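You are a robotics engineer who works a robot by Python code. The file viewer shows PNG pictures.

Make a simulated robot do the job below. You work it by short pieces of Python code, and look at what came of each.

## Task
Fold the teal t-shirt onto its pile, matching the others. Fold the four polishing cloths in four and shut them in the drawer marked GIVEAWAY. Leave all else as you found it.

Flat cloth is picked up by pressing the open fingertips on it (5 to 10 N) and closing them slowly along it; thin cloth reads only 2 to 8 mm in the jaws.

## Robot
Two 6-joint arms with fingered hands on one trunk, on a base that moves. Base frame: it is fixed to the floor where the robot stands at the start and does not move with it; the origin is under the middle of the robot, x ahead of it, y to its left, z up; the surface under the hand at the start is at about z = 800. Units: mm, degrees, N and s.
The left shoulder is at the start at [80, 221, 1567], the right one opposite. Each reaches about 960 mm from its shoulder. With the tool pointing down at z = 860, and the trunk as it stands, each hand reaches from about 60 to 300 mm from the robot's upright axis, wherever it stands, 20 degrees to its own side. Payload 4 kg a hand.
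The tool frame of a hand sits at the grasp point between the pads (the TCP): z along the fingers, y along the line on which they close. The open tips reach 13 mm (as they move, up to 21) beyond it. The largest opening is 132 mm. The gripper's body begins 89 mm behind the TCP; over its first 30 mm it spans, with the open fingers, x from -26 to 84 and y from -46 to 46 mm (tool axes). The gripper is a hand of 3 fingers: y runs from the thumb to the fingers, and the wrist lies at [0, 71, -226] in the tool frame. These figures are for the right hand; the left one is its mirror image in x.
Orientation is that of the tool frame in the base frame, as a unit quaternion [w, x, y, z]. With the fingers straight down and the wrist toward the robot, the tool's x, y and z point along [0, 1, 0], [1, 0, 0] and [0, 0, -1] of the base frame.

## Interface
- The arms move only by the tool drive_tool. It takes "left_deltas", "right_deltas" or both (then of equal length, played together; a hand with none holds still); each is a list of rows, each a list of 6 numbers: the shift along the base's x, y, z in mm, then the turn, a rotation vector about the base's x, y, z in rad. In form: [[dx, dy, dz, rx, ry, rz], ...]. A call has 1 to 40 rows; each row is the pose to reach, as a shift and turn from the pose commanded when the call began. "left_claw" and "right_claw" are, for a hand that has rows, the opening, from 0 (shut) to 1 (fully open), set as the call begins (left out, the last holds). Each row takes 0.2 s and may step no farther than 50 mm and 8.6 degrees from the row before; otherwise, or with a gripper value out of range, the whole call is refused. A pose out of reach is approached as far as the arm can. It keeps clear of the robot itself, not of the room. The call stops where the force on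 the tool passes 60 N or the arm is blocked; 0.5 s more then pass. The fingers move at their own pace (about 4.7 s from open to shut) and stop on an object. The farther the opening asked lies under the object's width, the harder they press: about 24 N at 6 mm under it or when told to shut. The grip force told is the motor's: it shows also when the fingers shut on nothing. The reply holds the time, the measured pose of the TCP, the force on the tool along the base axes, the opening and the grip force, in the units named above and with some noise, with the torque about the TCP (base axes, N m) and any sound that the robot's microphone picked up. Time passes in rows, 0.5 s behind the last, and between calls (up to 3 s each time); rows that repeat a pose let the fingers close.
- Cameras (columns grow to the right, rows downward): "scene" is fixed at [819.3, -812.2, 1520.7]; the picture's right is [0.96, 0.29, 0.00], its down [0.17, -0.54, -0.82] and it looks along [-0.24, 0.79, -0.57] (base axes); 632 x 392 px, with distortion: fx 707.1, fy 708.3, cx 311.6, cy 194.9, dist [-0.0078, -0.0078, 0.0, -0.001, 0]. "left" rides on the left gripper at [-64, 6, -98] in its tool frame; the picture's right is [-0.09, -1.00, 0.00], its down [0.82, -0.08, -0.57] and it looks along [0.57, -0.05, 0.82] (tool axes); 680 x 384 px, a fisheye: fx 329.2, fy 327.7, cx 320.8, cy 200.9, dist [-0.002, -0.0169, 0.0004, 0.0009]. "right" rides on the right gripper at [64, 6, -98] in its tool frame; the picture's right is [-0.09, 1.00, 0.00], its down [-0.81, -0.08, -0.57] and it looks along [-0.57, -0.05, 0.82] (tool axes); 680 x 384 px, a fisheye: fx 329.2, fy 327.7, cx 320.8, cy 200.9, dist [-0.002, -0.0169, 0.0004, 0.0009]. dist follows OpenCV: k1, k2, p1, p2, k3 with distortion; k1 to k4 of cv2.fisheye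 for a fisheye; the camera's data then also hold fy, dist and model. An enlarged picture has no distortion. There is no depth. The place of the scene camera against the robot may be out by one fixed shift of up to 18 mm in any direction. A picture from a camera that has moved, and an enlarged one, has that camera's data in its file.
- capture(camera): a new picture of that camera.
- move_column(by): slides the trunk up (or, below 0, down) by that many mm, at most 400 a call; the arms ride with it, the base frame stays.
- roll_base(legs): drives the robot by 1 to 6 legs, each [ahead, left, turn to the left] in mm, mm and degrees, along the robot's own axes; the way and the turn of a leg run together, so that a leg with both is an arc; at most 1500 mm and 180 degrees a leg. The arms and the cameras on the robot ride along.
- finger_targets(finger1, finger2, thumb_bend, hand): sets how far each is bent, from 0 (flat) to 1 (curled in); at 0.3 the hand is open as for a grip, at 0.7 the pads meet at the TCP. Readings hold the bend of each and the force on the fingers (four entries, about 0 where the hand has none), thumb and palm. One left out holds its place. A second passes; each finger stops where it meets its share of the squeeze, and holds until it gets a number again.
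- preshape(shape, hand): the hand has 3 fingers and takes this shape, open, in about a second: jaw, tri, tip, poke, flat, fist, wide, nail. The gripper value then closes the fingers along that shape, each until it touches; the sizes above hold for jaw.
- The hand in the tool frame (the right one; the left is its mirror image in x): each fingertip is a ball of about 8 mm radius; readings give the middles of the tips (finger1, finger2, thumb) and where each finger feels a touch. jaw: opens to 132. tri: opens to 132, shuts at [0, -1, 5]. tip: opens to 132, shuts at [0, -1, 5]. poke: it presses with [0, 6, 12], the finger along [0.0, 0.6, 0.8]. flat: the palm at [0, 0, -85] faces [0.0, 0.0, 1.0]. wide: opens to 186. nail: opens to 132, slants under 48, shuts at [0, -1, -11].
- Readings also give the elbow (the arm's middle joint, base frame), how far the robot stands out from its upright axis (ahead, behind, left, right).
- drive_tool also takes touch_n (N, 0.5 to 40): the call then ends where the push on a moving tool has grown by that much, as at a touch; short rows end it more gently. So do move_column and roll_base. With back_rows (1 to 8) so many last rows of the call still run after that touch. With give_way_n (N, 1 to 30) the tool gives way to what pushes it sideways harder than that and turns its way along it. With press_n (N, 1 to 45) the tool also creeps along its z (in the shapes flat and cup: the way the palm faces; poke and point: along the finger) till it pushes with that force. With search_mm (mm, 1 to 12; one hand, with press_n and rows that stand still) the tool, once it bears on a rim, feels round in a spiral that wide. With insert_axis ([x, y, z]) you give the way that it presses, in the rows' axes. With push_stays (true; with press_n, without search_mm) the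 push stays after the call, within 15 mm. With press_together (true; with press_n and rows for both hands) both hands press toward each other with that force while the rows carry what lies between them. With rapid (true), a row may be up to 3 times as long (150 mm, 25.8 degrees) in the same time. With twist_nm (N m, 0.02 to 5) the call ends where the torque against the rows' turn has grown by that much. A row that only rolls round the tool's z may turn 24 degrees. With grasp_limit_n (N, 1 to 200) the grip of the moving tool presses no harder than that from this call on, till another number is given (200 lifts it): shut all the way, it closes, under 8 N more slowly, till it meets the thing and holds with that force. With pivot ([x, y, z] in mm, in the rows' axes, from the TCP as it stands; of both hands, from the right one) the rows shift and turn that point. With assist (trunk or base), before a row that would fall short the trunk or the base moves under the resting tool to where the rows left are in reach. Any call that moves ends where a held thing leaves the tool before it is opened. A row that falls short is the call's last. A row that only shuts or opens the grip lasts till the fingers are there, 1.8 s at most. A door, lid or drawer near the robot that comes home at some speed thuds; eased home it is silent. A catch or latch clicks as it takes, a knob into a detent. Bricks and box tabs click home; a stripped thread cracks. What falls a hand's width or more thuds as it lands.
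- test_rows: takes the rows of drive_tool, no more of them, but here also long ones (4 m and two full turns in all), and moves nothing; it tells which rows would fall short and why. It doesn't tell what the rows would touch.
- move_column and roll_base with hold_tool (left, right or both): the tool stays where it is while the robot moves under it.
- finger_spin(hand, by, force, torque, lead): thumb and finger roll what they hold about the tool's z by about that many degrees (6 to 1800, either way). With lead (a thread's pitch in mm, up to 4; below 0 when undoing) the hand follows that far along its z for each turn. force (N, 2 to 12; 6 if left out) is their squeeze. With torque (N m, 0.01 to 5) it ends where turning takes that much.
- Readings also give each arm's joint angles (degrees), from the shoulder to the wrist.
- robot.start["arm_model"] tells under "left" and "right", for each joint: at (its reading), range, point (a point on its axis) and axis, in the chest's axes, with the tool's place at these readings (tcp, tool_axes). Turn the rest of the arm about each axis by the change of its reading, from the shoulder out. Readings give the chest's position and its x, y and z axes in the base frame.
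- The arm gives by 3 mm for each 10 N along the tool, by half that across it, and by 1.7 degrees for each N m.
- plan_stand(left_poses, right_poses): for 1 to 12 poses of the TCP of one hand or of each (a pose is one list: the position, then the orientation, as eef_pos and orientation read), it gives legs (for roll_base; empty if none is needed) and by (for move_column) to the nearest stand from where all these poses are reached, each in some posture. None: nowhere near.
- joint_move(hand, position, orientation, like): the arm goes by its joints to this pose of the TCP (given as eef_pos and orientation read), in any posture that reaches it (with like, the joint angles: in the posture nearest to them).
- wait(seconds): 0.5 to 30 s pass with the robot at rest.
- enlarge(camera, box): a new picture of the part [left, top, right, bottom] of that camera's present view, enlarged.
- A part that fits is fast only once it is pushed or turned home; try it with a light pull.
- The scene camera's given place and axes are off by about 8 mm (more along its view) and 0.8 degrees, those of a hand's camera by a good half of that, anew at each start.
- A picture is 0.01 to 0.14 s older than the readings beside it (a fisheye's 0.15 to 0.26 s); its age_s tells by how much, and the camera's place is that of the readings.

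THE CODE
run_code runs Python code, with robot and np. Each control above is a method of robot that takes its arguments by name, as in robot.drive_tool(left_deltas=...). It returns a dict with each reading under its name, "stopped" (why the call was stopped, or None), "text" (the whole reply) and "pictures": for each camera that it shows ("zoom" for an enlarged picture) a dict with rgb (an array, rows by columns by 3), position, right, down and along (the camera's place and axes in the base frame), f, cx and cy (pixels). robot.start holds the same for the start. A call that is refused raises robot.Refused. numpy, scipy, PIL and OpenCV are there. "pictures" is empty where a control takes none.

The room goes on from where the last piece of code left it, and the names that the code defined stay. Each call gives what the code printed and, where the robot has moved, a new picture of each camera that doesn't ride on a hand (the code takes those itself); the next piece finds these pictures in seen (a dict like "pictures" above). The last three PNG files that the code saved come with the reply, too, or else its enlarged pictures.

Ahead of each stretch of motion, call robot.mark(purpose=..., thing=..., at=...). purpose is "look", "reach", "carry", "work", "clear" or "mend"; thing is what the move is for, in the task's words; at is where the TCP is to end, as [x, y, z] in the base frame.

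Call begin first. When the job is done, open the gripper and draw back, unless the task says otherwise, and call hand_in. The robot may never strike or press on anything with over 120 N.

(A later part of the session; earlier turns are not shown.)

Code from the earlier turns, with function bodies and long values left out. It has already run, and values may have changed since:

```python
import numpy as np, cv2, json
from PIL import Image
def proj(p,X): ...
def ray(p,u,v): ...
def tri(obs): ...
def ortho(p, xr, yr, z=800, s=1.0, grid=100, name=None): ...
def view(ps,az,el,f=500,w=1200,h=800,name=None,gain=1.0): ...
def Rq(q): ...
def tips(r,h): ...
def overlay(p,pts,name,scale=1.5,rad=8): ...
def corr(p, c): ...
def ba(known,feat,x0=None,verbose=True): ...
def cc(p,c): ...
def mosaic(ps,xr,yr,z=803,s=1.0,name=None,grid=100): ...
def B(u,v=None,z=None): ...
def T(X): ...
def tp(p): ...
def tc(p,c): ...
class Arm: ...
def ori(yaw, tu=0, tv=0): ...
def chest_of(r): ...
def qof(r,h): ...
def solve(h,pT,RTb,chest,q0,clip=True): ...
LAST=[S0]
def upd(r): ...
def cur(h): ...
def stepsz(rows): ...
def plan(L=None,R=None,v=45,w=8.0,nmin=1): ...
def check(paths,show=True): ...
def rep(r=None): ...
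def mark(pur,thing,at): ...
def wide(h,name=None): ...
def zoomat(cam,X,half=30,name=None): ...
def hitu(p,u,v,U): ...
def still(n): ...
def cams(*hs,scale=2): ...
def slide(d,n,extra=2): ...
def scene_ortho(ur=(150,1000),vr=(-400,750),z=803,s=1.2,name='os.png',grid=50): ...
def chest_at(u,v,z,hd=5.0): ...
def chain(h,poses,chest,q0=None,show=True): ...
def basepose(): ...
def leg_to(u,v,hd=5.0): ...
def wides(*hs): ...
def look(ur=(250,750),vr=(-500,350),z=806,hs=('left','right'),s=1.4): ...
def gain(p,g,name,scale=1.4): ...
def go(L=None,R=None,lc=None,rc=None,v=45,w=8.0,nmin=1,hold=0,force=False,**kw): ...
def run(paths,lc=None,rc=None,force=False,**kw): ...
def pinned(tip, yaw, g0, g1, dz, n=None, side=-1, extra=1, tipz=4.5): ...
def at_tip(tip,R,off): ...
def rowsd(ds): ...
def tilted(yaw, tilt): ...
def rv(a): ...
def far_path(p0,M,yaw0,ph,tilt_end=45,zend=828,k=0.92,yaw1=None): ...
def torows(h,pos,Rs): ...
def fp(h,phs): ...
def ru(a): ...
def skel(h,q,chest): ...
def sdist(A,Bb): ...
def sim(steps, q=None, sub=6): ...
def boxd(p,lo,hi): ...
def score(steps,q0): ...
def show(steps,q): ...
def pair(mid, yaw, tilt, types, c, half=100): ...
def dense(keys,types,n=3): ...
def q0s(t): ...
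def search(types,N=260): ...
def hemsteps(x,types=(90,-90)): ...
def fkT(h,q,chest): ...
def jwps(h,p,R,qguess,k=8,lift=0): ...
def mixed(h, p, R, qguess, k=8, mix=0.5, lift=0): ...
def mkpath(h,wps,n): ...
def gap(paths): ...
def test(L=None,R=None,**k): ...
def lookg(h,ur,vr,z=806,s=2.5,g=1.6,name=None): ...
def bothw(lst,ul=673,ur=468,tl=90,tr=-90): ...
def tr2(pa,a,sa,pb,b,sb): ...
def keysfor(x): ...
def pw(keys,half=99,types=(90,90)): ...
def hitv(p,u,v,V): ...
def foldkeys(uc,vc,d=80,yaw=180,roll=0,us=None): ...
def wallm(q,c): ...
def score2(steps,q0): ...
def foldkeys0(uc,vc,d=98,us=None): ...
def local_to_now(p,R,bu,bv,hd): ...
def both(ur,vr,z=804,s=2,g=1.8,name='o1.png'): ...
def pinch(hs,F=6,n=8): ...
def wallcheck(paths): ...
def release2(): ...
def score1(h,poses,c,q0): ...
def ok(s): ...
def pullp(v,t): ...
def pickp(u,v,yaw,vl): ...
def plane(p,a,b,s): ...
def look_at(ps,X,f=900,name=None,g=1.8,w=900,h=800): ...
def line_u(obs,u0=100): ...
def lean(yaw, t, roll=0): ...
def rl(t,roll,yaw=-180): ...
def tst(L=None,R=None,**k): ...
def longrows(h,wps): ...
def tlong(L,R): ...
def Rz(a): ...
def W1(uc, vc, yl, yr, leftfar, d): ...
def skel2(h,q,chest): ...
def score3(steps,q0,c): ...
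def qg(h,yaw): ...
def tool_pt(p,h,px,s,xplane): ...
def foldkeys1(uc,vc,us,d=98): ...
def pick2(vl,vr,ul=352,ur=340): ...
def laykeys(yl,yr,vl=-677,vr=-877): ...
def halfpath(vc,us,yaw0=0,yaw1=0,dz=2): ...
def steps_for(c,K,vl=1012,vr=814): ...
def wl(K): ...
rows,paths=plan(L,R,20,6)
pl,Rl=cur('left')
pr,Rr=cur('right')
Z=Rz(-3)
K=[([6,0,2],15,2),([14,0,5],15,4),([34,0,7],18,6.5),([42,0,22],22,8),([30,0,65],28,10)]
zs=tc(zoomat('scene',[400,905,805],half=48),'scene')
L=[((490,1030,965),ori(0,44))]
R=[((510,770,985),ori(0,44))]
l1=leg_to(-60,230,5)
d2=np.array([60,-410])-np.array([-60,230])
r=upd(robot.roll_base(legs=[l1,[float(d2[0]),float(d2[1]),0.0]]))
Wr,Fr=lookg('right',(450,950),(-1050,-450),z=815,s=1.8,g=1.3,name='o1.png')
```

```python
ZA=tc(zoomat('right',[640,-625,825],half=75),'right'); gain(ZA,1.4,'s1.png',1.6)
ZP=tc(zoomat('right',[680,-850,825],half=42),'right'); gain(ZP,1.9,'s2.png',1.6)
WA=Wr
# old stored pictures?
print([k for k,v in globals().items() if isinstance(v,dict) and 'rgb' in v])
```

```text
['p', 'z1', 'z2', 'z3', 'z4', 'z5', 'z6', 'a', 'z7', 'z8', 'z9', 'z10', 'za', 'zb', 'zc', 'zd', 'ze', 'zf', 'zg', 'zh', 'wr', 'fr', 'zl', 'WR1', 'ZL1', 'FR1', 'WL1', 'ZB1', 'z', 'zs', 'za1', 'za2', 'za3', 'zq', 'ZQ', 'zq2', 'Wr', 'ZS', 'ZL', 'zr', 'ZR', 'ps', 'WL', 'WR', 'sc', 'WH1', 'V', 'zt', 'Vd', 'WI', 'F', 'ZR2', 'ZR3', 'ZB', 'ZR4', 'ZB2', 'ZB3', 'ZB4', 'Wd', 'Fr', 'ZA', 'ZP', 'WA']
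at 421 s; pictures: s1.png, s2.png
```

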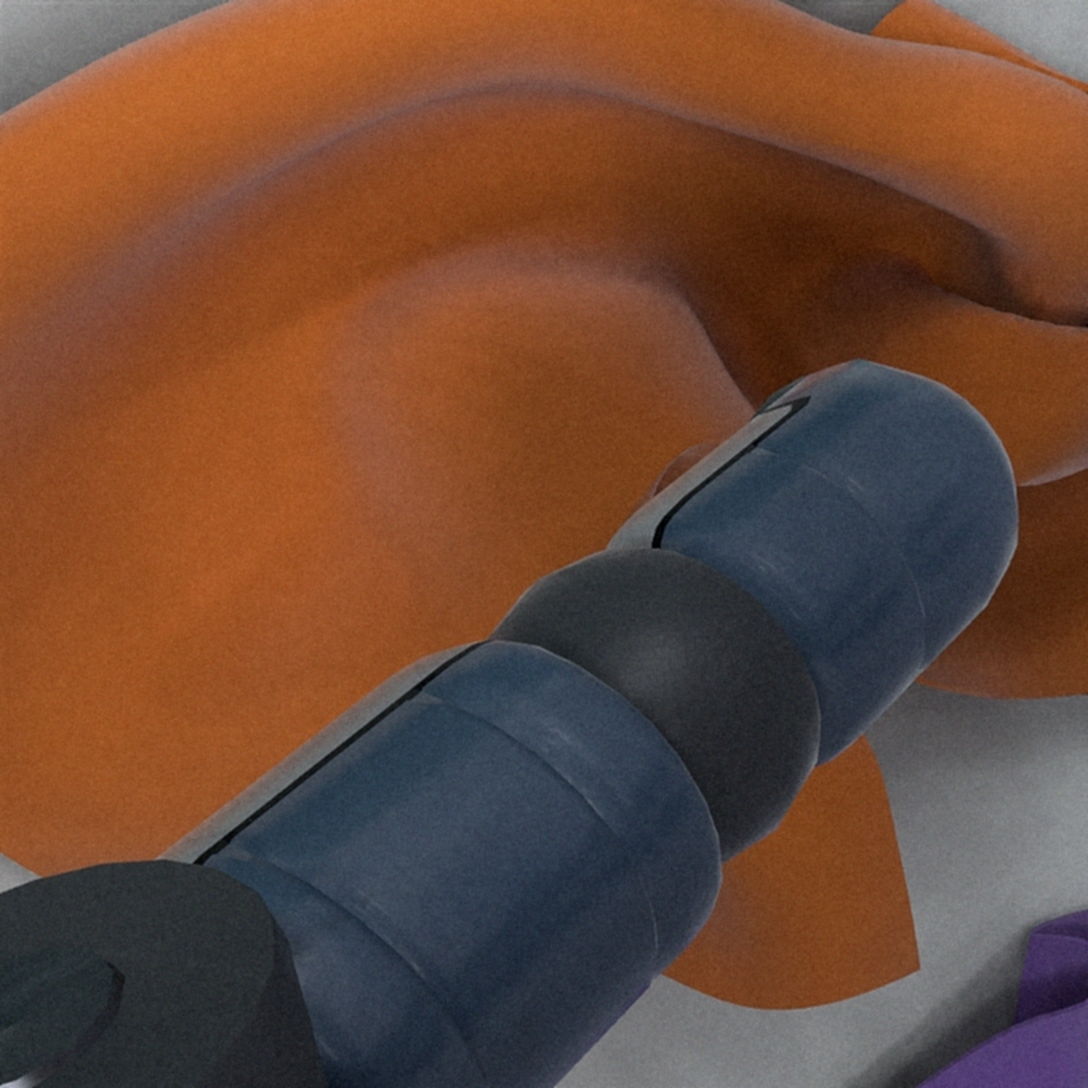

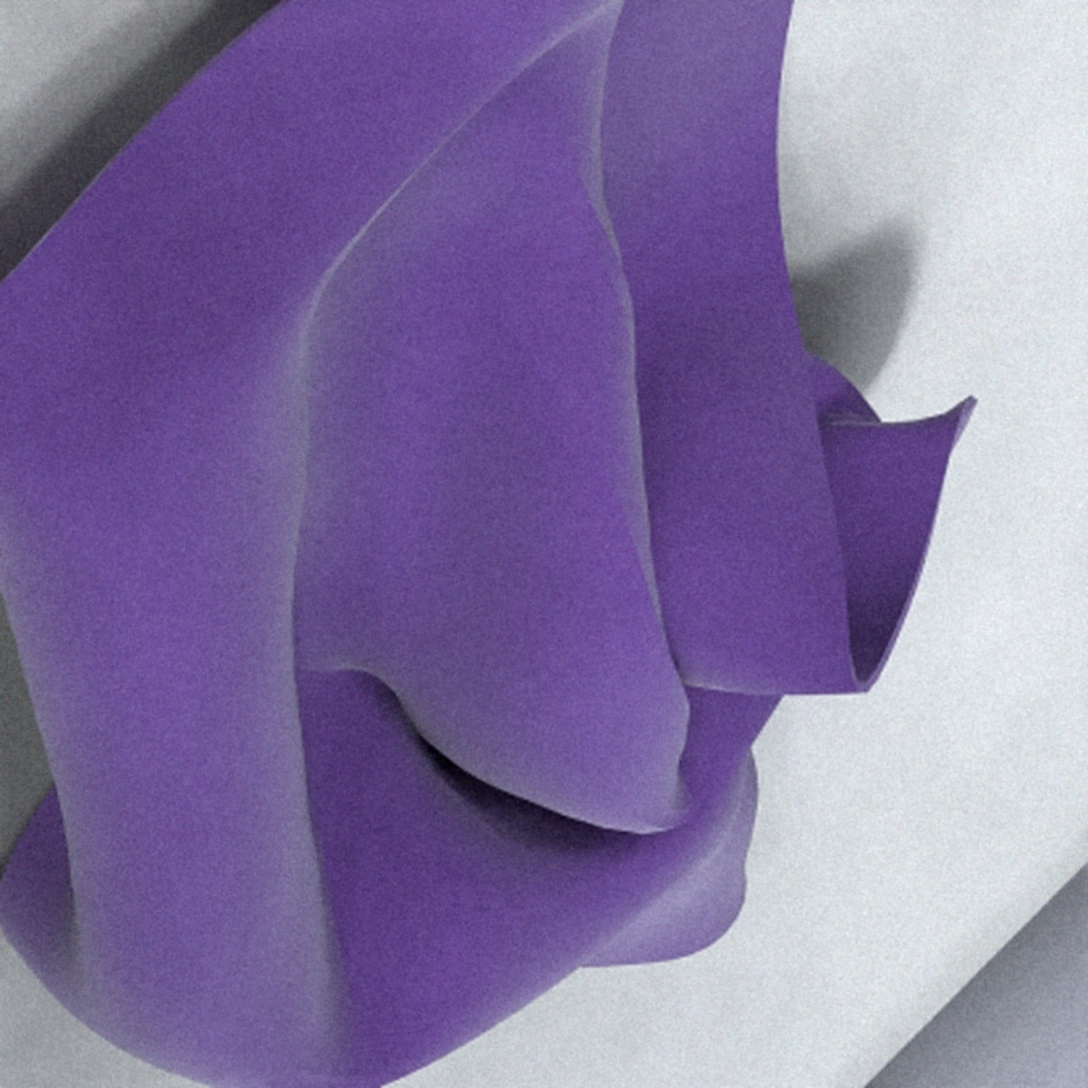

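```python
def allpics():
    out=[]
    for k,v in list(globals().items()):
        if isinstance(v,dict) and 'rgb' in v and 'position' in v: out.append((k,v))
        elif isinstance(v,dict):
            for kk,vv in v.items():
                if isinstance(vv,dict) and 'rgb' in vv and 'position' in vv: out.append((k+'.'+str(kk),vv))
        elif isinstance(v,(list,tuple)) and len(v)<10:
            for i,vv in enumerate(v):
                if isinstance(vv,dict) and 'rgb' in vv and 'position' in vv: out.append((k+'[%d]'%i,vv))
    return out
AP=allpics()
for k,v in AP:
    im=v['rgb'].astype(int); o=((im[...,0]>1.7*im[...,1])&(im[...,0]<2.6*im[...,1])&(im[...,1]>1.8*im[...,2])&(im[...,0]>50)).sum(); pu=((im[...,2]>1.7*im[...,1])&(im[...,0]>1.25*im[...,1])&(im[...,2]>40)).sum()
    if o>150 or pu>150: print(k,np.round(v['position']),v['rgb'].shape,round(v['f']),o,pu)
```

```text
z3 [ 637.  189. 1084.] (680, 680, 3) 158 263 0
z4 [ 546. -162.  997.] (680, 680, 3) 267 650 29
z5 [ 546. -162.  997.] (680, 680, 3) 539 8224 1734
z6 [ 637.  189. 1084.] (680, 680, 3) 530 3564 0
z10 [ 546. -162.  997.] (680, 680, 3) 158 642 130
WR1 [ 134. -372. 1017.] (680, 680, 3) 158 3 307
C.right [ 383. -645.  916.] (384, 680, 3) 329 0 2725
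W.left [498. 940. 975.] (680, 680, 3) 158 279 0
Wr [ 558. -487. 1062.] (680, 680, 3) 158 3485 1107
WH1 [ 222. -645.  902.] (680, 680, 3) 158 1569 465
WH2.left [ 235. -856.  904.] (680, 680, 3) 158 320 1526
WH2.right [ 222. -928.  902.] (680, 680, 3) 158 0 2985
Wb.left [ 231. -855.  948.] (680, 680, 3) 158 689 3333
Wb.right [ 218. -928.  950.] (680, 680, 3) 158 8 6115
WD.left [  36. -835.  885.] (680, 680, 3) 158 736 0
WD.right [  44. -909.  886.] (680, 680, 3) 158 49 1392
V [  36. -835.  885.] (800, 1200, 3) 600 1390 0
WI [ -86. -794.  936.] (680, 680, 3) 158 1267 0
Fr [ 558. -487. 1062.] (384, 680, 3) 329 11300 4159
ZA [ 558. -487. 1062.] (680, 680, 3) 1248 189844 4616
ZP [ 558. -487. 1062.] (680, 680, 3) 2203 0 218165
WA [ 558. -487. 1062.] (680, 680, 3) 158 3485 1107
at 421 s; pictures: none, as the robot has not moved
```

```python
D=dict(AP)
VO1=look_at([D['WH1']],[640,-630,825],f=1500,g=1.4,w=900,h=450)
VO2=look_at([D['Wb.left']],[640,-630,825],f=1700,g=1.4,w=900,h=450)
VO3=look_at([Wr,Fr],[640,-630,825],f=1000,g=1.4,w=900,h=800)
Image.fromarray(np.vstack([VO1['rgb'],VO2['rgb']])).save('s1.png'); Image.fromarray(VO3['rgb']).save('s2.png')
VP1=look_at([D['Wb.right']],[680,-850,825],f=1700,g=1.6,w=900,h=450)
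VP2=look_at([D['C.right']],[680,-850,825],f=1400,g=1.6,w=900,h=450)
Image.fromarray(np.vstack([VP1['rgb'],VP2['rgb']])).save('s3.png')
```

```text
at 421 s; pictures: s1.png, s2.png, s3.png
```

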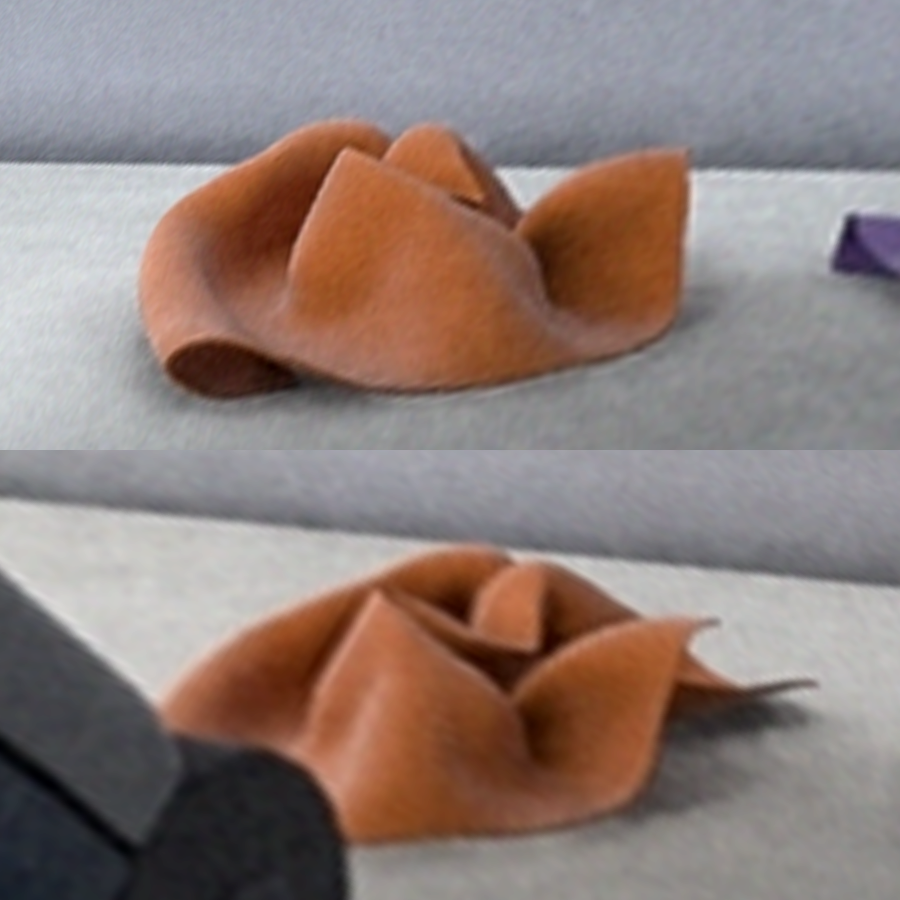

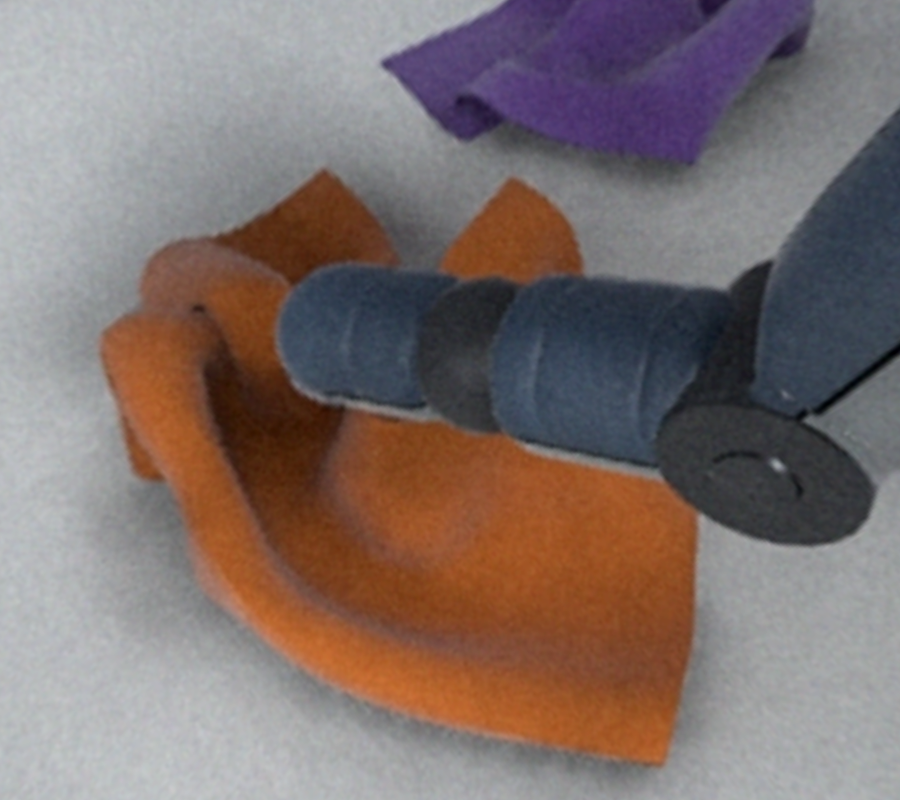

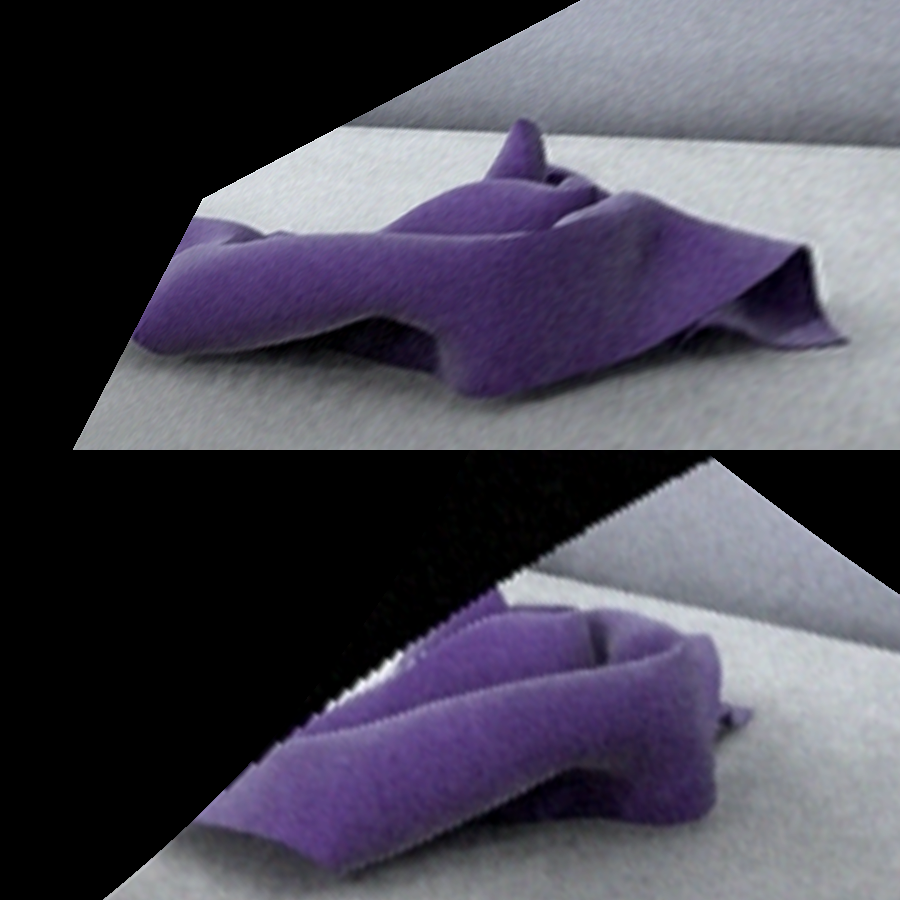

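```python
def tr(*a):
    X,e=tri(list(a)); print(X.round(1),np.round(e,1)); return X
A=tr((VO1,688,150),(VO2,718,171),(VO3,512,178))
A2=tr((VO1,688,150),(VO3,512,178))
Bc=tr((VO2,818,234),(VO3,325,170))
def epi(pa,pts,pb,name,s=1):
    im=pb['rgb'].copy()
    for i,(u,v) in enumerate(pts):
        d=ray(pa,u,v); P=pa['position']+np.outer(np.linspace(200,800,300),d/np.linalg.norm(d)); uv=proj(pb,P)
        cv2.polylines(im,[uv.astype(np.int32)],False,(0,255,255) if i%2 else (0,255,0),1)
    Image.fromarray(im).save(name)
epi(VO1,[(688,200),(684,260),(676,310),(640,150),(590,167),(545,200)],VO3,'s1.png')
epi(VO1,[(688,200),(684,260),(676,310),(640,150),(590,167),(545,200)],VO2,'s2.png')
```

```text
[ 659.1 -700.7  844.6] [2.  1.5 0.9]
[ 657.8 -699.4  845.1] [1. 1.]
[ 737.2 -707.5  808.8] [0.9 0.9]
at 421 s; pictures: s1.png, s2.png
```

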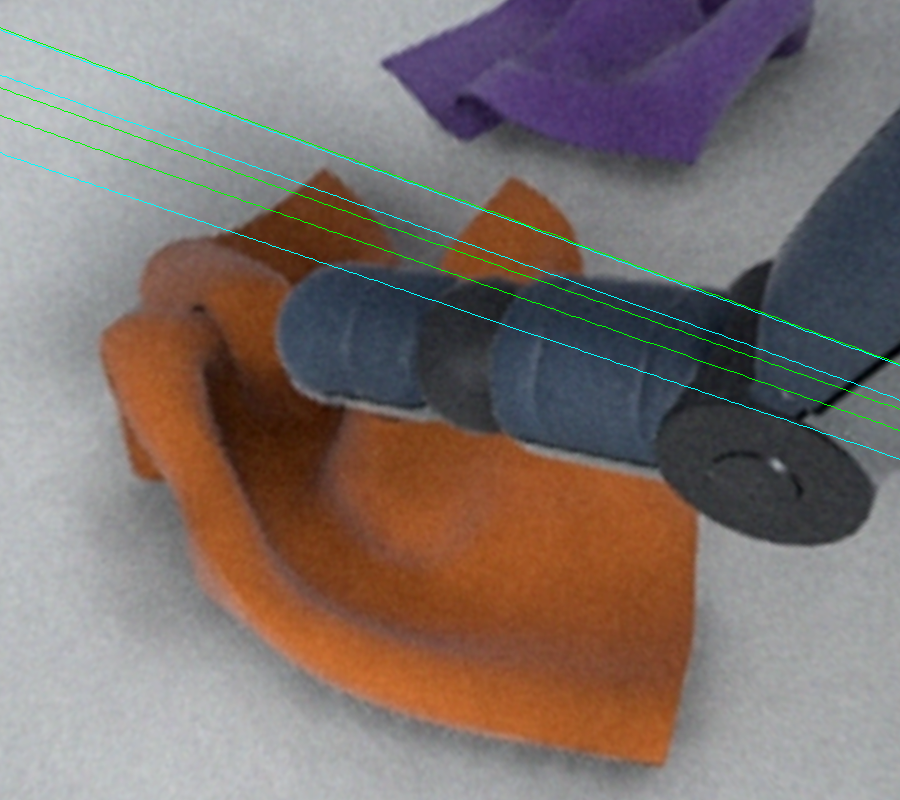

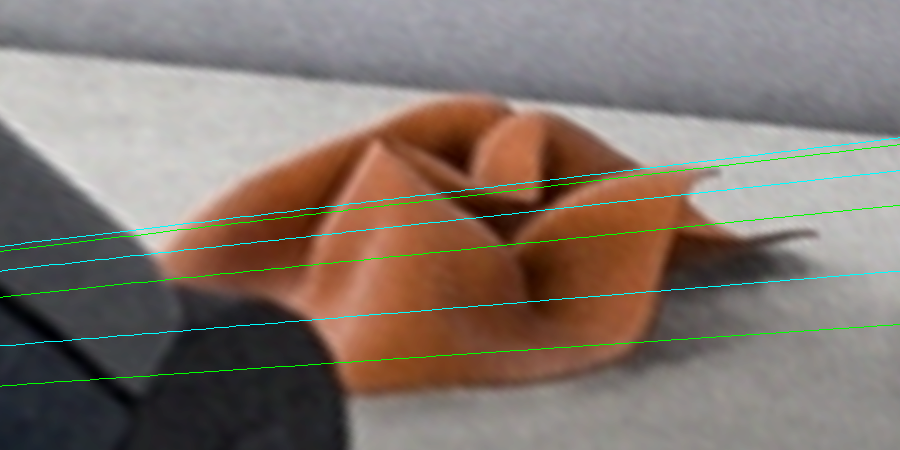

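```python
for a,b in [((688,200),(673,218)),((684,260),(661,287)),((676,310),(642,340)),((640,150),(655,170)),((590,167),(585,183)),((545,200),(538,215))]:
    tr((VO1,*a),(VO2,*b))
print('with top view')
for a,b in [((688,200),(560,208)),((684,260),(578,238)),((676,310),(583,268)),((640,150),(492,198)),((590,167),(465,228)),((545,200),(443,262))]:
    tr((VO1,*a),(VO3,*b))
print('purple')
VP3=look_at([Wr,Fr],[680,-850,825],f=1600,g=1.8,w=900,h=800,name='s1.png')
VP4=look_at([D['Wb.left']],[680,-850,825],f=1700,g=1.8,w=900,h=450)
VP5=look_at([D['WH2.right']],[680,-850,825],f=1700,g=1.8,w=900,h=450)
Image.fromarray(np.vstack([VP4['rgb'],VP5['rgb']])).save('s2.png')
```

```text
[ 641.7 -696.8  833.6] [1.4 1.4]
[ 637.  -695.7  816.5] [0.5 0.5]
[ 630.9 -693.2  803.3] [0.3 0.3]
[ 657.2 -684.8  844. ] [0.4 0.4]
[ 644.6 -669.6  841. ] [0.1 0.1]
[ 641.4 -656.9  831.6] [0.6 0.6]
with top view
[ 641.7 -700.1  835.3] [4.2 4.2]
[ 635.  -700.5  821.2] [6.9 6.9]
[ 631.3 -699.2  808.5] [8. 8.]
[ 658.3 -686.4  845.8] [2.2 2.2]
[ 660.8 -673.2  841.3] [3.7 3.7]
[ 662.8 -661.9  832.5] [6. 6.]
purple
at 421 s; pictures: s1.png, s2.png
```

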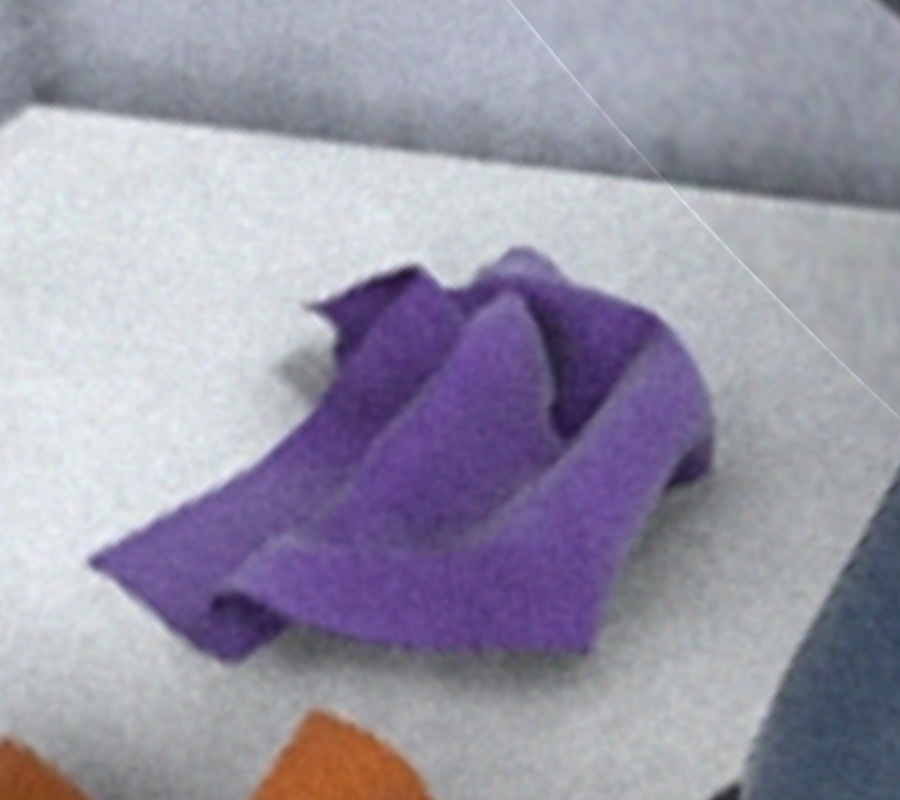

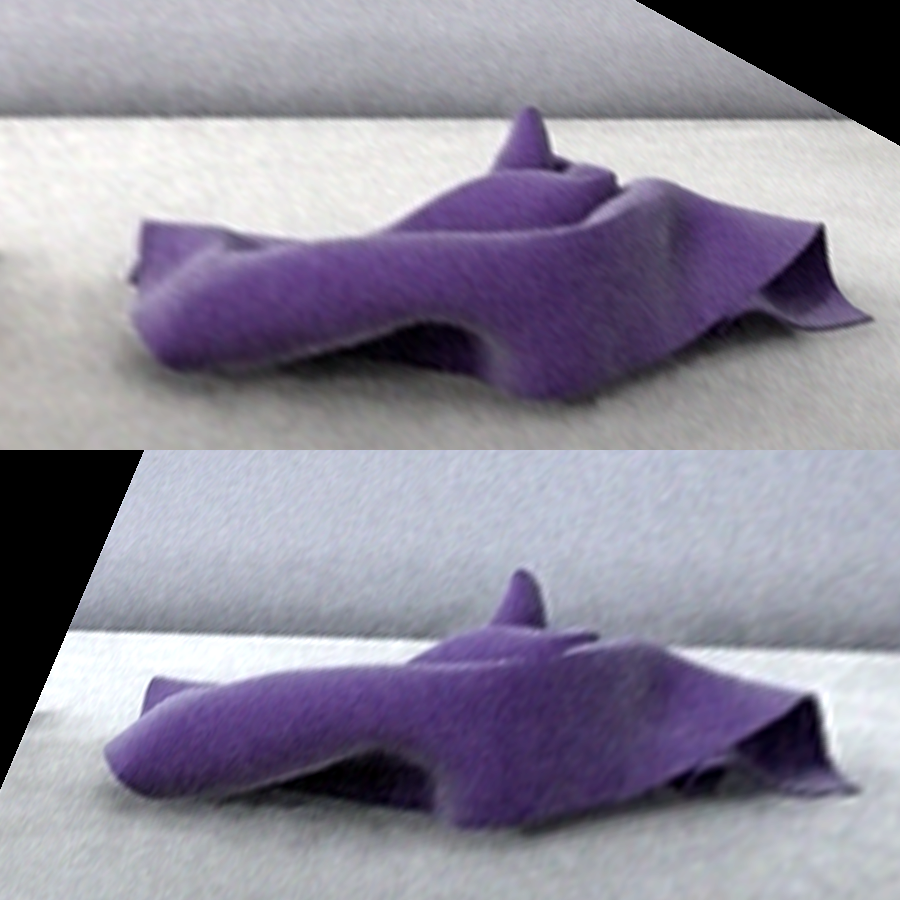

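```python
R=[((640,-650,915),ori(0,26)),((646,-681,868),ori(0,14))]
print(tst(None,R+[((647,-681,831),ori(0,8))]))
mark('reach','orange polishing cloth',(647,-681,831))
go(None,R,rc=0.32,v=30)
Wr2=tc(wide('right'),'right'); Fr2=tc(robot.capture(camera='right')['pictures']['right'],'right')
VO4=look_at([Wr2,Fr2],[660,-660,825],f=520,g=1.3,w=900,h=800,name='s1.png')
VP6=look_at([Wr2,Fr2],[680,-850,825],f=1000,g=1.8,w=900,h=700,name='s2.png')
print(proj(VO4,A))
```

```text
every row is in reach
t 422.8 stopped None base [94.3, -408.7, 6.4] chest [95.5, -409.9, 1515.6]
  left [ 601.6 -290.4  965.7] y ['0.72', '0.02', '0.70'] z ['0.70', '0.01', '-0.72'] F [0.1, -0.4, 1.6] gap 38.1 grip 0.1 q [-16.  -1. 104.  -1. -98.  16.]
  right [ 646.3 -682.5  867.6] y ['0.97', '0.00', '0.25'] z ['0.25', '0.00', '-0.97'] F [0.1, 0.1, 0.4] gap 41.2 grip 0.1 q [   6.   24.   59.   -2. -108.   -6.]
[548.3 272.5]
at 423 s; pictures: scene, s1.png, s2.png
```

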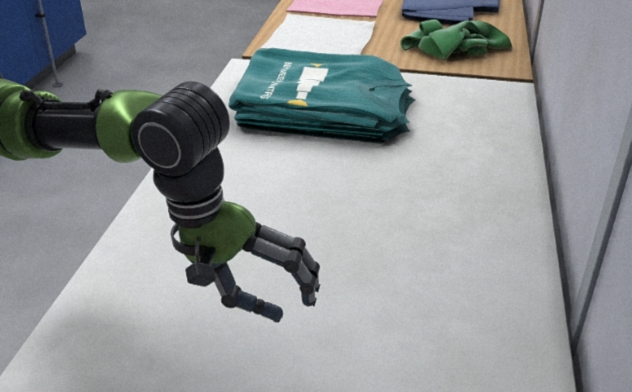

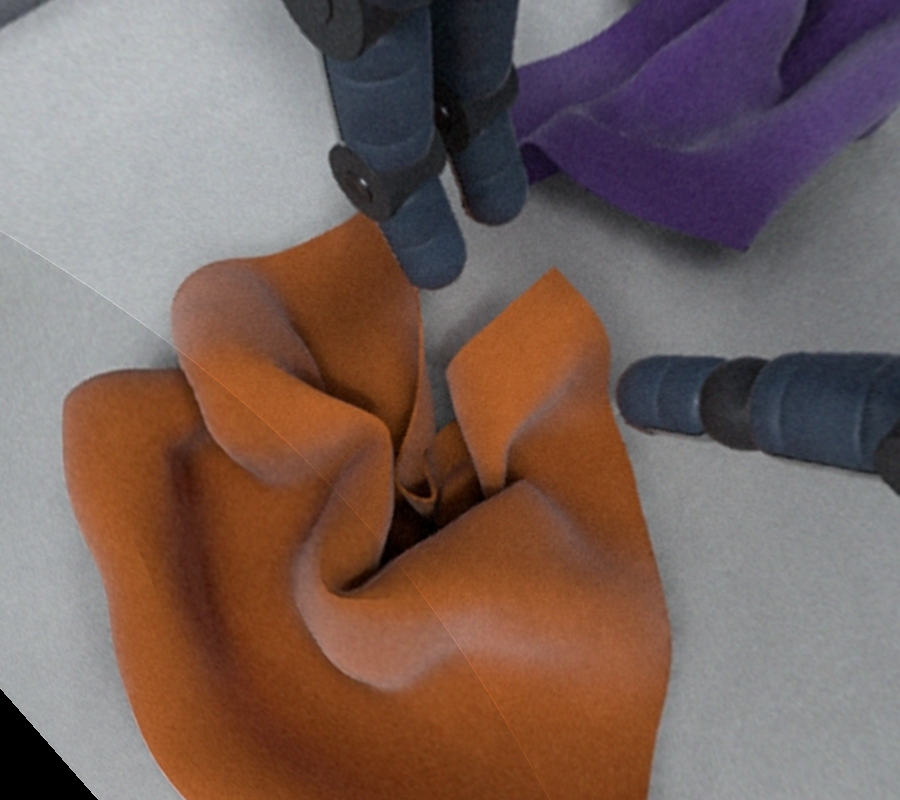

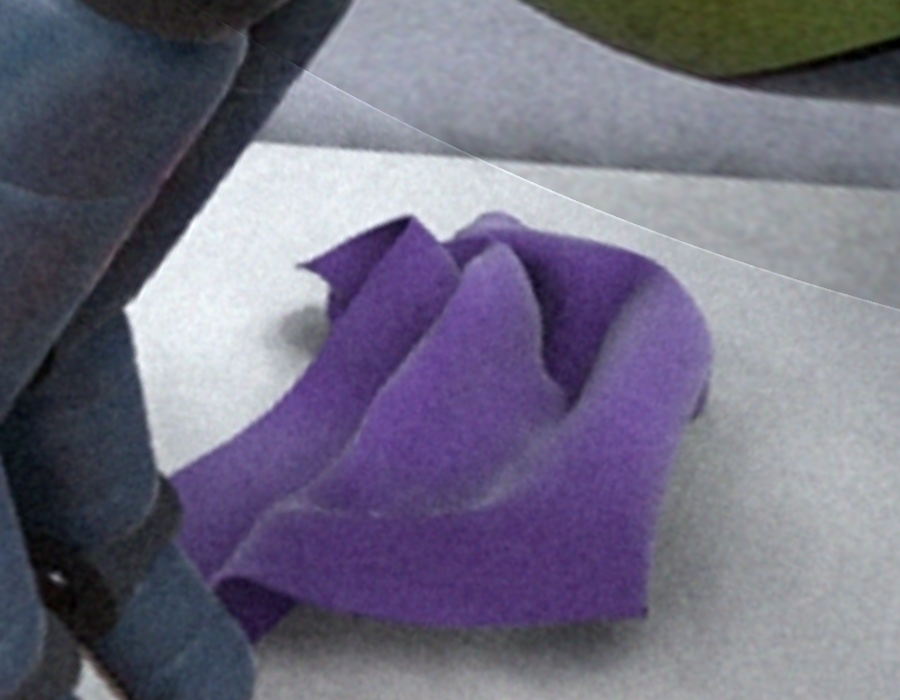

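```python
tr((VO4,447,367),(VO1,590,167)); tr((VO4,555,268),(VO1,688,150),(VO3,512,178))
print('purple P2,P3'); P2=tr((VP3,588,652),(VP6,645,615),(VP4,170,362)); P3=tr((VP3,305,305),(VP6,298,265)); P1=tr((VP3,90,562),(VP5,120,295)) 
go(None,[((649,-683,830),ori(0,8))],v=14)
go(None,[((646,-683,831),ori(0,8),1),((643,-683,836),ori(0,8),2)],rc=0,nmin=8,grasp_limit_n=15)
print(LAST[0]['right_fingertips'])
Wr3=tc(wide('right'),'right'); Fr3=tc(robot.capture(camera='right')['pictures']['right'],'right')
VO5=look_at([Wr3,Fr3],[650,-675,830],f=700,g=1.4,w=900,h=800,name='s1.png')
```

```text
[ 664.2 -667.2  837.1] [3.7 3.7]
[ 658.  -700.3  845.5] [1.8 2.  0.2]
purple P2,P3
[ 621.  -781.8  805.6] [1.2 0.8 1. ]
[ 732.6 -872.1  834.8] [0.4 0.4]
[ 733.6 -744.8  807.3] [19.4 19.4]
t 424.2 stopped None base [94.3, -408.7, 6.4] chest [95.9, -409.9, 1515.6]
  left [ 601.7 -290.4  965.7] y ['0.72', '0.02', '0.70'] z ['0.70', '0.01', '-0.72'] F [0.2, -0.7, 1.8] gap 38.1 grip 0.1 q [-16.  -1. 104.  -1. -98.  16.]
  right [ 649.8 -683.5  829.5] y ['0.99', '0.00', '0.14'] z ['0.14', '-0.00', '-0.99'] F [-0.1, -0.3, 0.2] gap 41.2 grip 0.1 q [  6.  35.  32.  -3. -99.  -5.]
t 428.3 stopped None base [94.3, -408.7, 6.4] chest [95.7, -409.9, 1515.6]
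  left [ 601.7 -290.4  965.6] y ['0.72', '0.02', '0.69'] z ['0.69', '0.01', '-0.72'] F [-0.1, -0.6, 1.7] gap 38.1 grip 0.0 q [-16.  -1. 104.  -1. -98.  16.]
  right [ 642.5 -683.   835.9] y ['0.99', '0.00', '0.14'] z ['0.14', '-0.00', '-0.99'] F [0.2, -0.1, 0.1] gap 0.0 grip 15.1 q [   6.   32.   39.   -3. -103.   -5.]
[[12.6, 5.9, 5.9], [-12.2, 4.5, 5.7], [0.0, -4.0, 5.1]]
at 428 s; pictures: scene, s1.png
```

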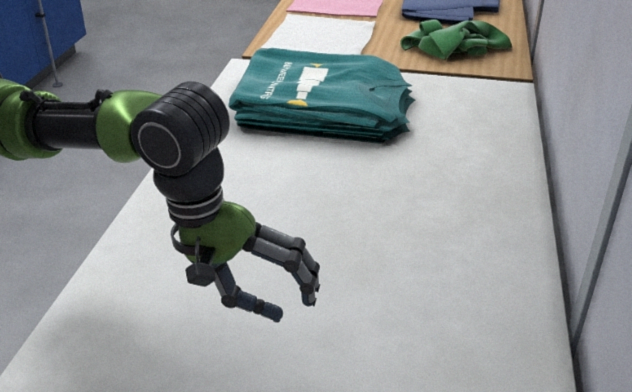

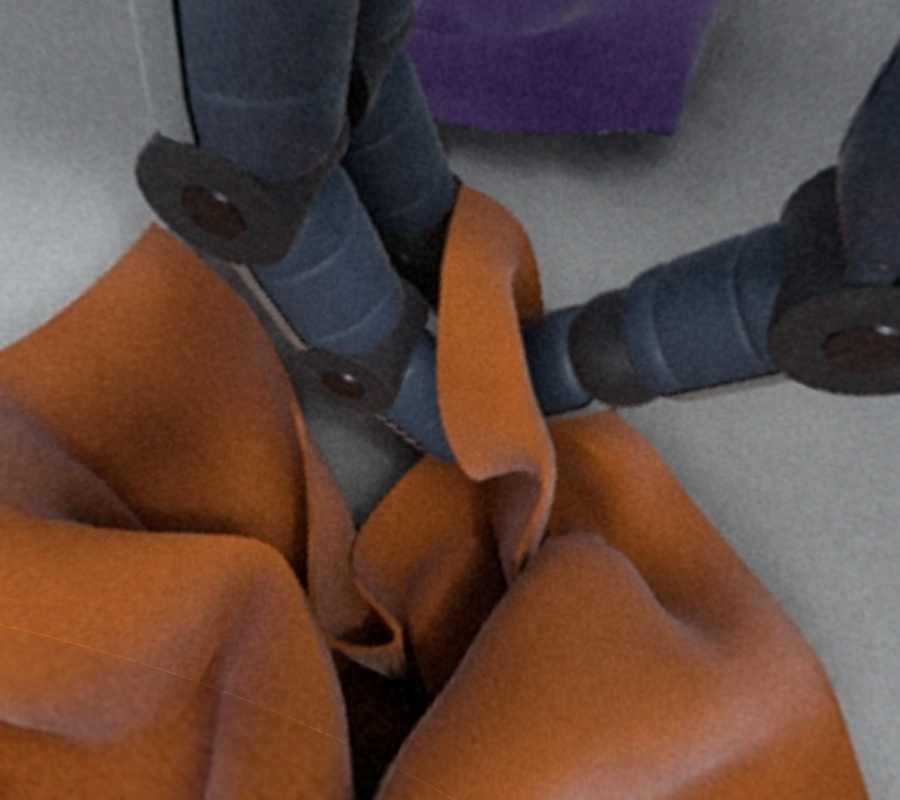

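```python
R=[((636,-668,880),ori(0,20)),((615,-615,980),ori(0,42)),((595,-560,1090),ori(0,62)),((585,-530,1175),ori(0,76))]
print(tst(None,R,v=30))
mark('carry','orange polishing cloth',(585,-315,1175))
go(None,R,v=30,w=6); print(LAST[0]['right_fingertips'])
r=upd(robot.roll_base(legs=[leg_to(55,-190,5)])); rep(r); print(basepose(),r['right_fingertips'])
ps=tc(robot.capture(camera='scene')['pictures']['scene'],'scene'); gain(ps,1.1,'s1.png',1.9)
W=wides('left','right'); gain(W['left'],1.3,'s2.png',1.2); gain(W['right'],1.3,'s3.png',1.2)
```

```text
every row is in reach
t 432.1 stopped None base [94.3, -408.7, 6.4] chest [94.2, -409.7, 1515.6]
  left [ 601.8 -290.2  965.5] y ['0.72', '0.02', '0.69'] z ['0.69', '0.01', '-0.72'] F [0.1, -0.6, 1.3] gap 38.1 grip 0.2 q [-16.  -1. 103.  -1. -98.  16.]
  right [ 585.1 -529.2 1176.1] y ['0.24', '-0.01', '0.97'] z ['0.97', '-0.00', '-0.24'] F [-0.9, -1.5, -0.6] gap 0.0 grip 15.2 q [-23. -12. 136. -14. -90.  20.]
[[12.6, 5.9, 5.9], [-11.6, 4.5, 5.3], [0.0, -4.0, 5.1]]
t 434.4 stopped None base [76.4, -190.3, 4.6] chest [72.2, -184.8, 1515.6]
  left [602.2 -77.7 965.4] y ['0.72', '0.00', '0.70'] z ['0.70', '-0.01', '-0.72'] F [0.1, -0.3, 1.6] gap 38.1 grip 0.1 q [-16.  -1. 103.  -1. -98.  16.]
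  right [ 579.8 -316.3 1175.7] y ['0.24', '-0.01', '0.97'] z ['0.97', '-0.03', '-0.24'] F [-1.0, -1.4, -0.3] gap 0.0 grip 14.7 q [-23. -12. 136. -14. -90.  20.]
(array([  59.5, -196.2]), 4.6) [[12.6, 5.9, 5.9], [-11.6, 4.5, 5.3], [0.0, -4.0, 5.1]]
at 435 s; pictures: scene, s1.png, s2.png, s3.png
```

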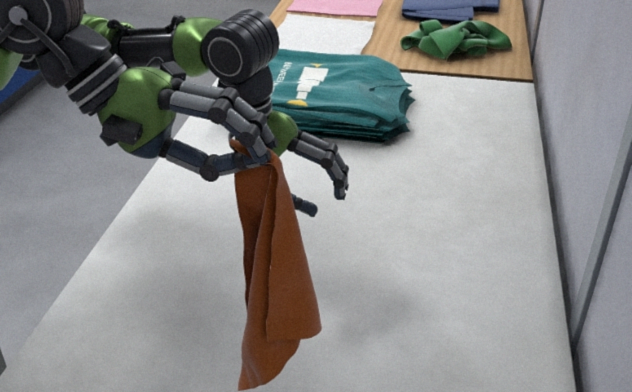

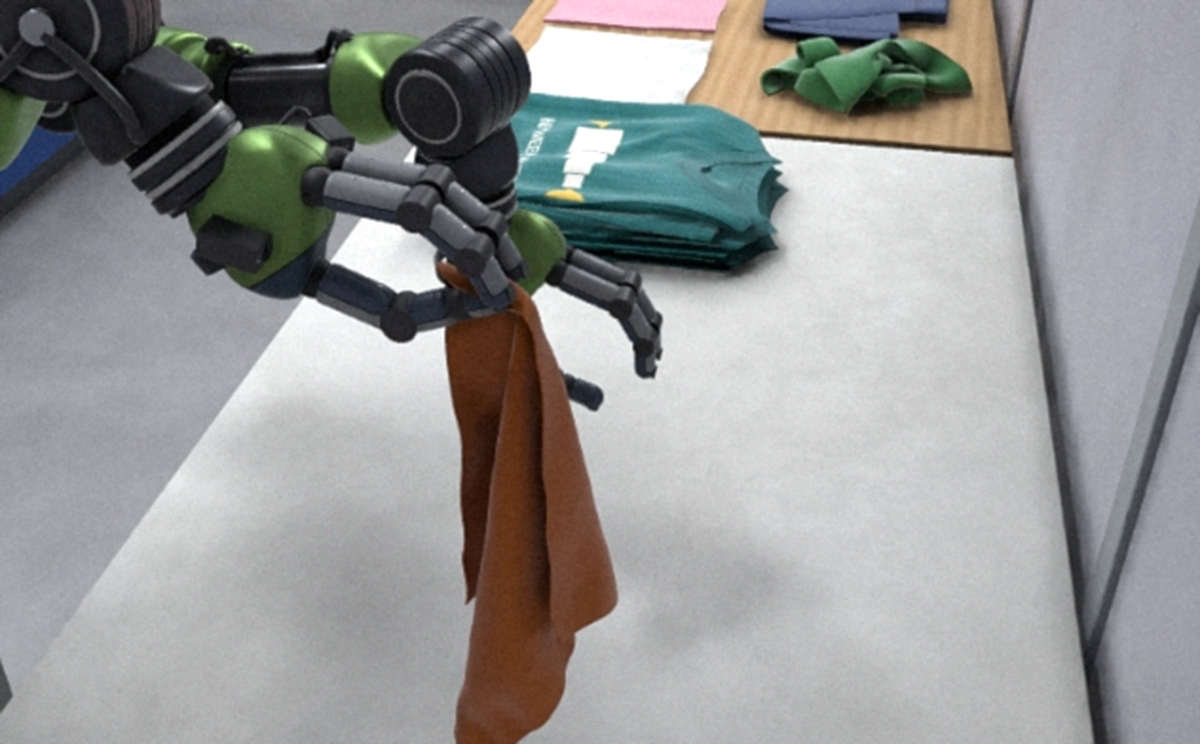

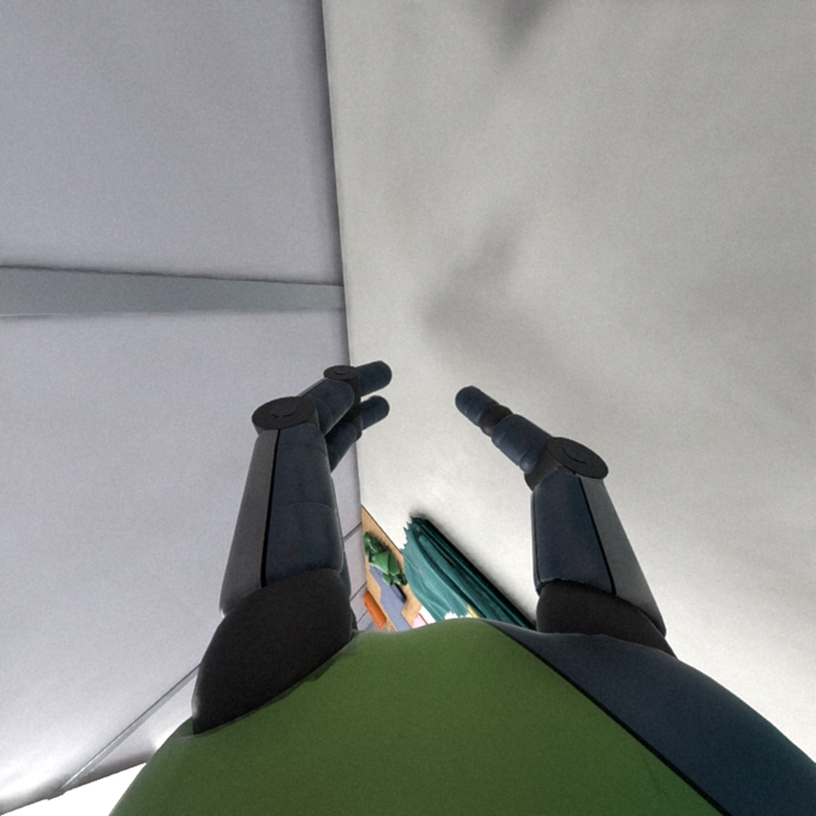

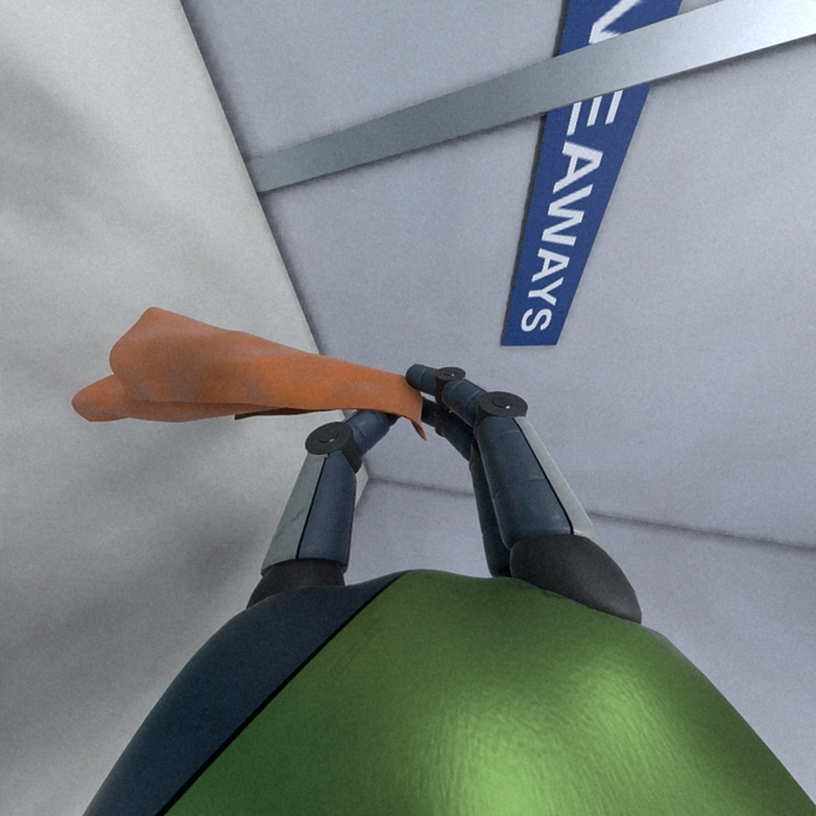

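```python
ZS=tc(robot.enlarge(camera='scene',box=[190,230,370,392])['pictures']['zoom'],'scene'); gain(ZS,1.7,'s1.png',2)
Fr4=tc(robot.capture(camera='right')['pictures']['right'],'right')
VR=look_at([W['right'],Fr4],[580,-310,950],f=1500,g=1.5,w=900,h=900,name='s2.png')
Bq=tr((ps,467/1.9,603/1.9),(W['right'],235/1.2,418/1.2)); print(proj(VR,Bq),proj(ZS,Bq)*2,ZS['rgb'].shape)
```

```text
[ 573.9 -354.1  998.2] [5.1 5.1]
[704.2 230. ] [489.4 411.5] (389, 632, 3)
at 439 s; pictures: s1.png, s2.png
```

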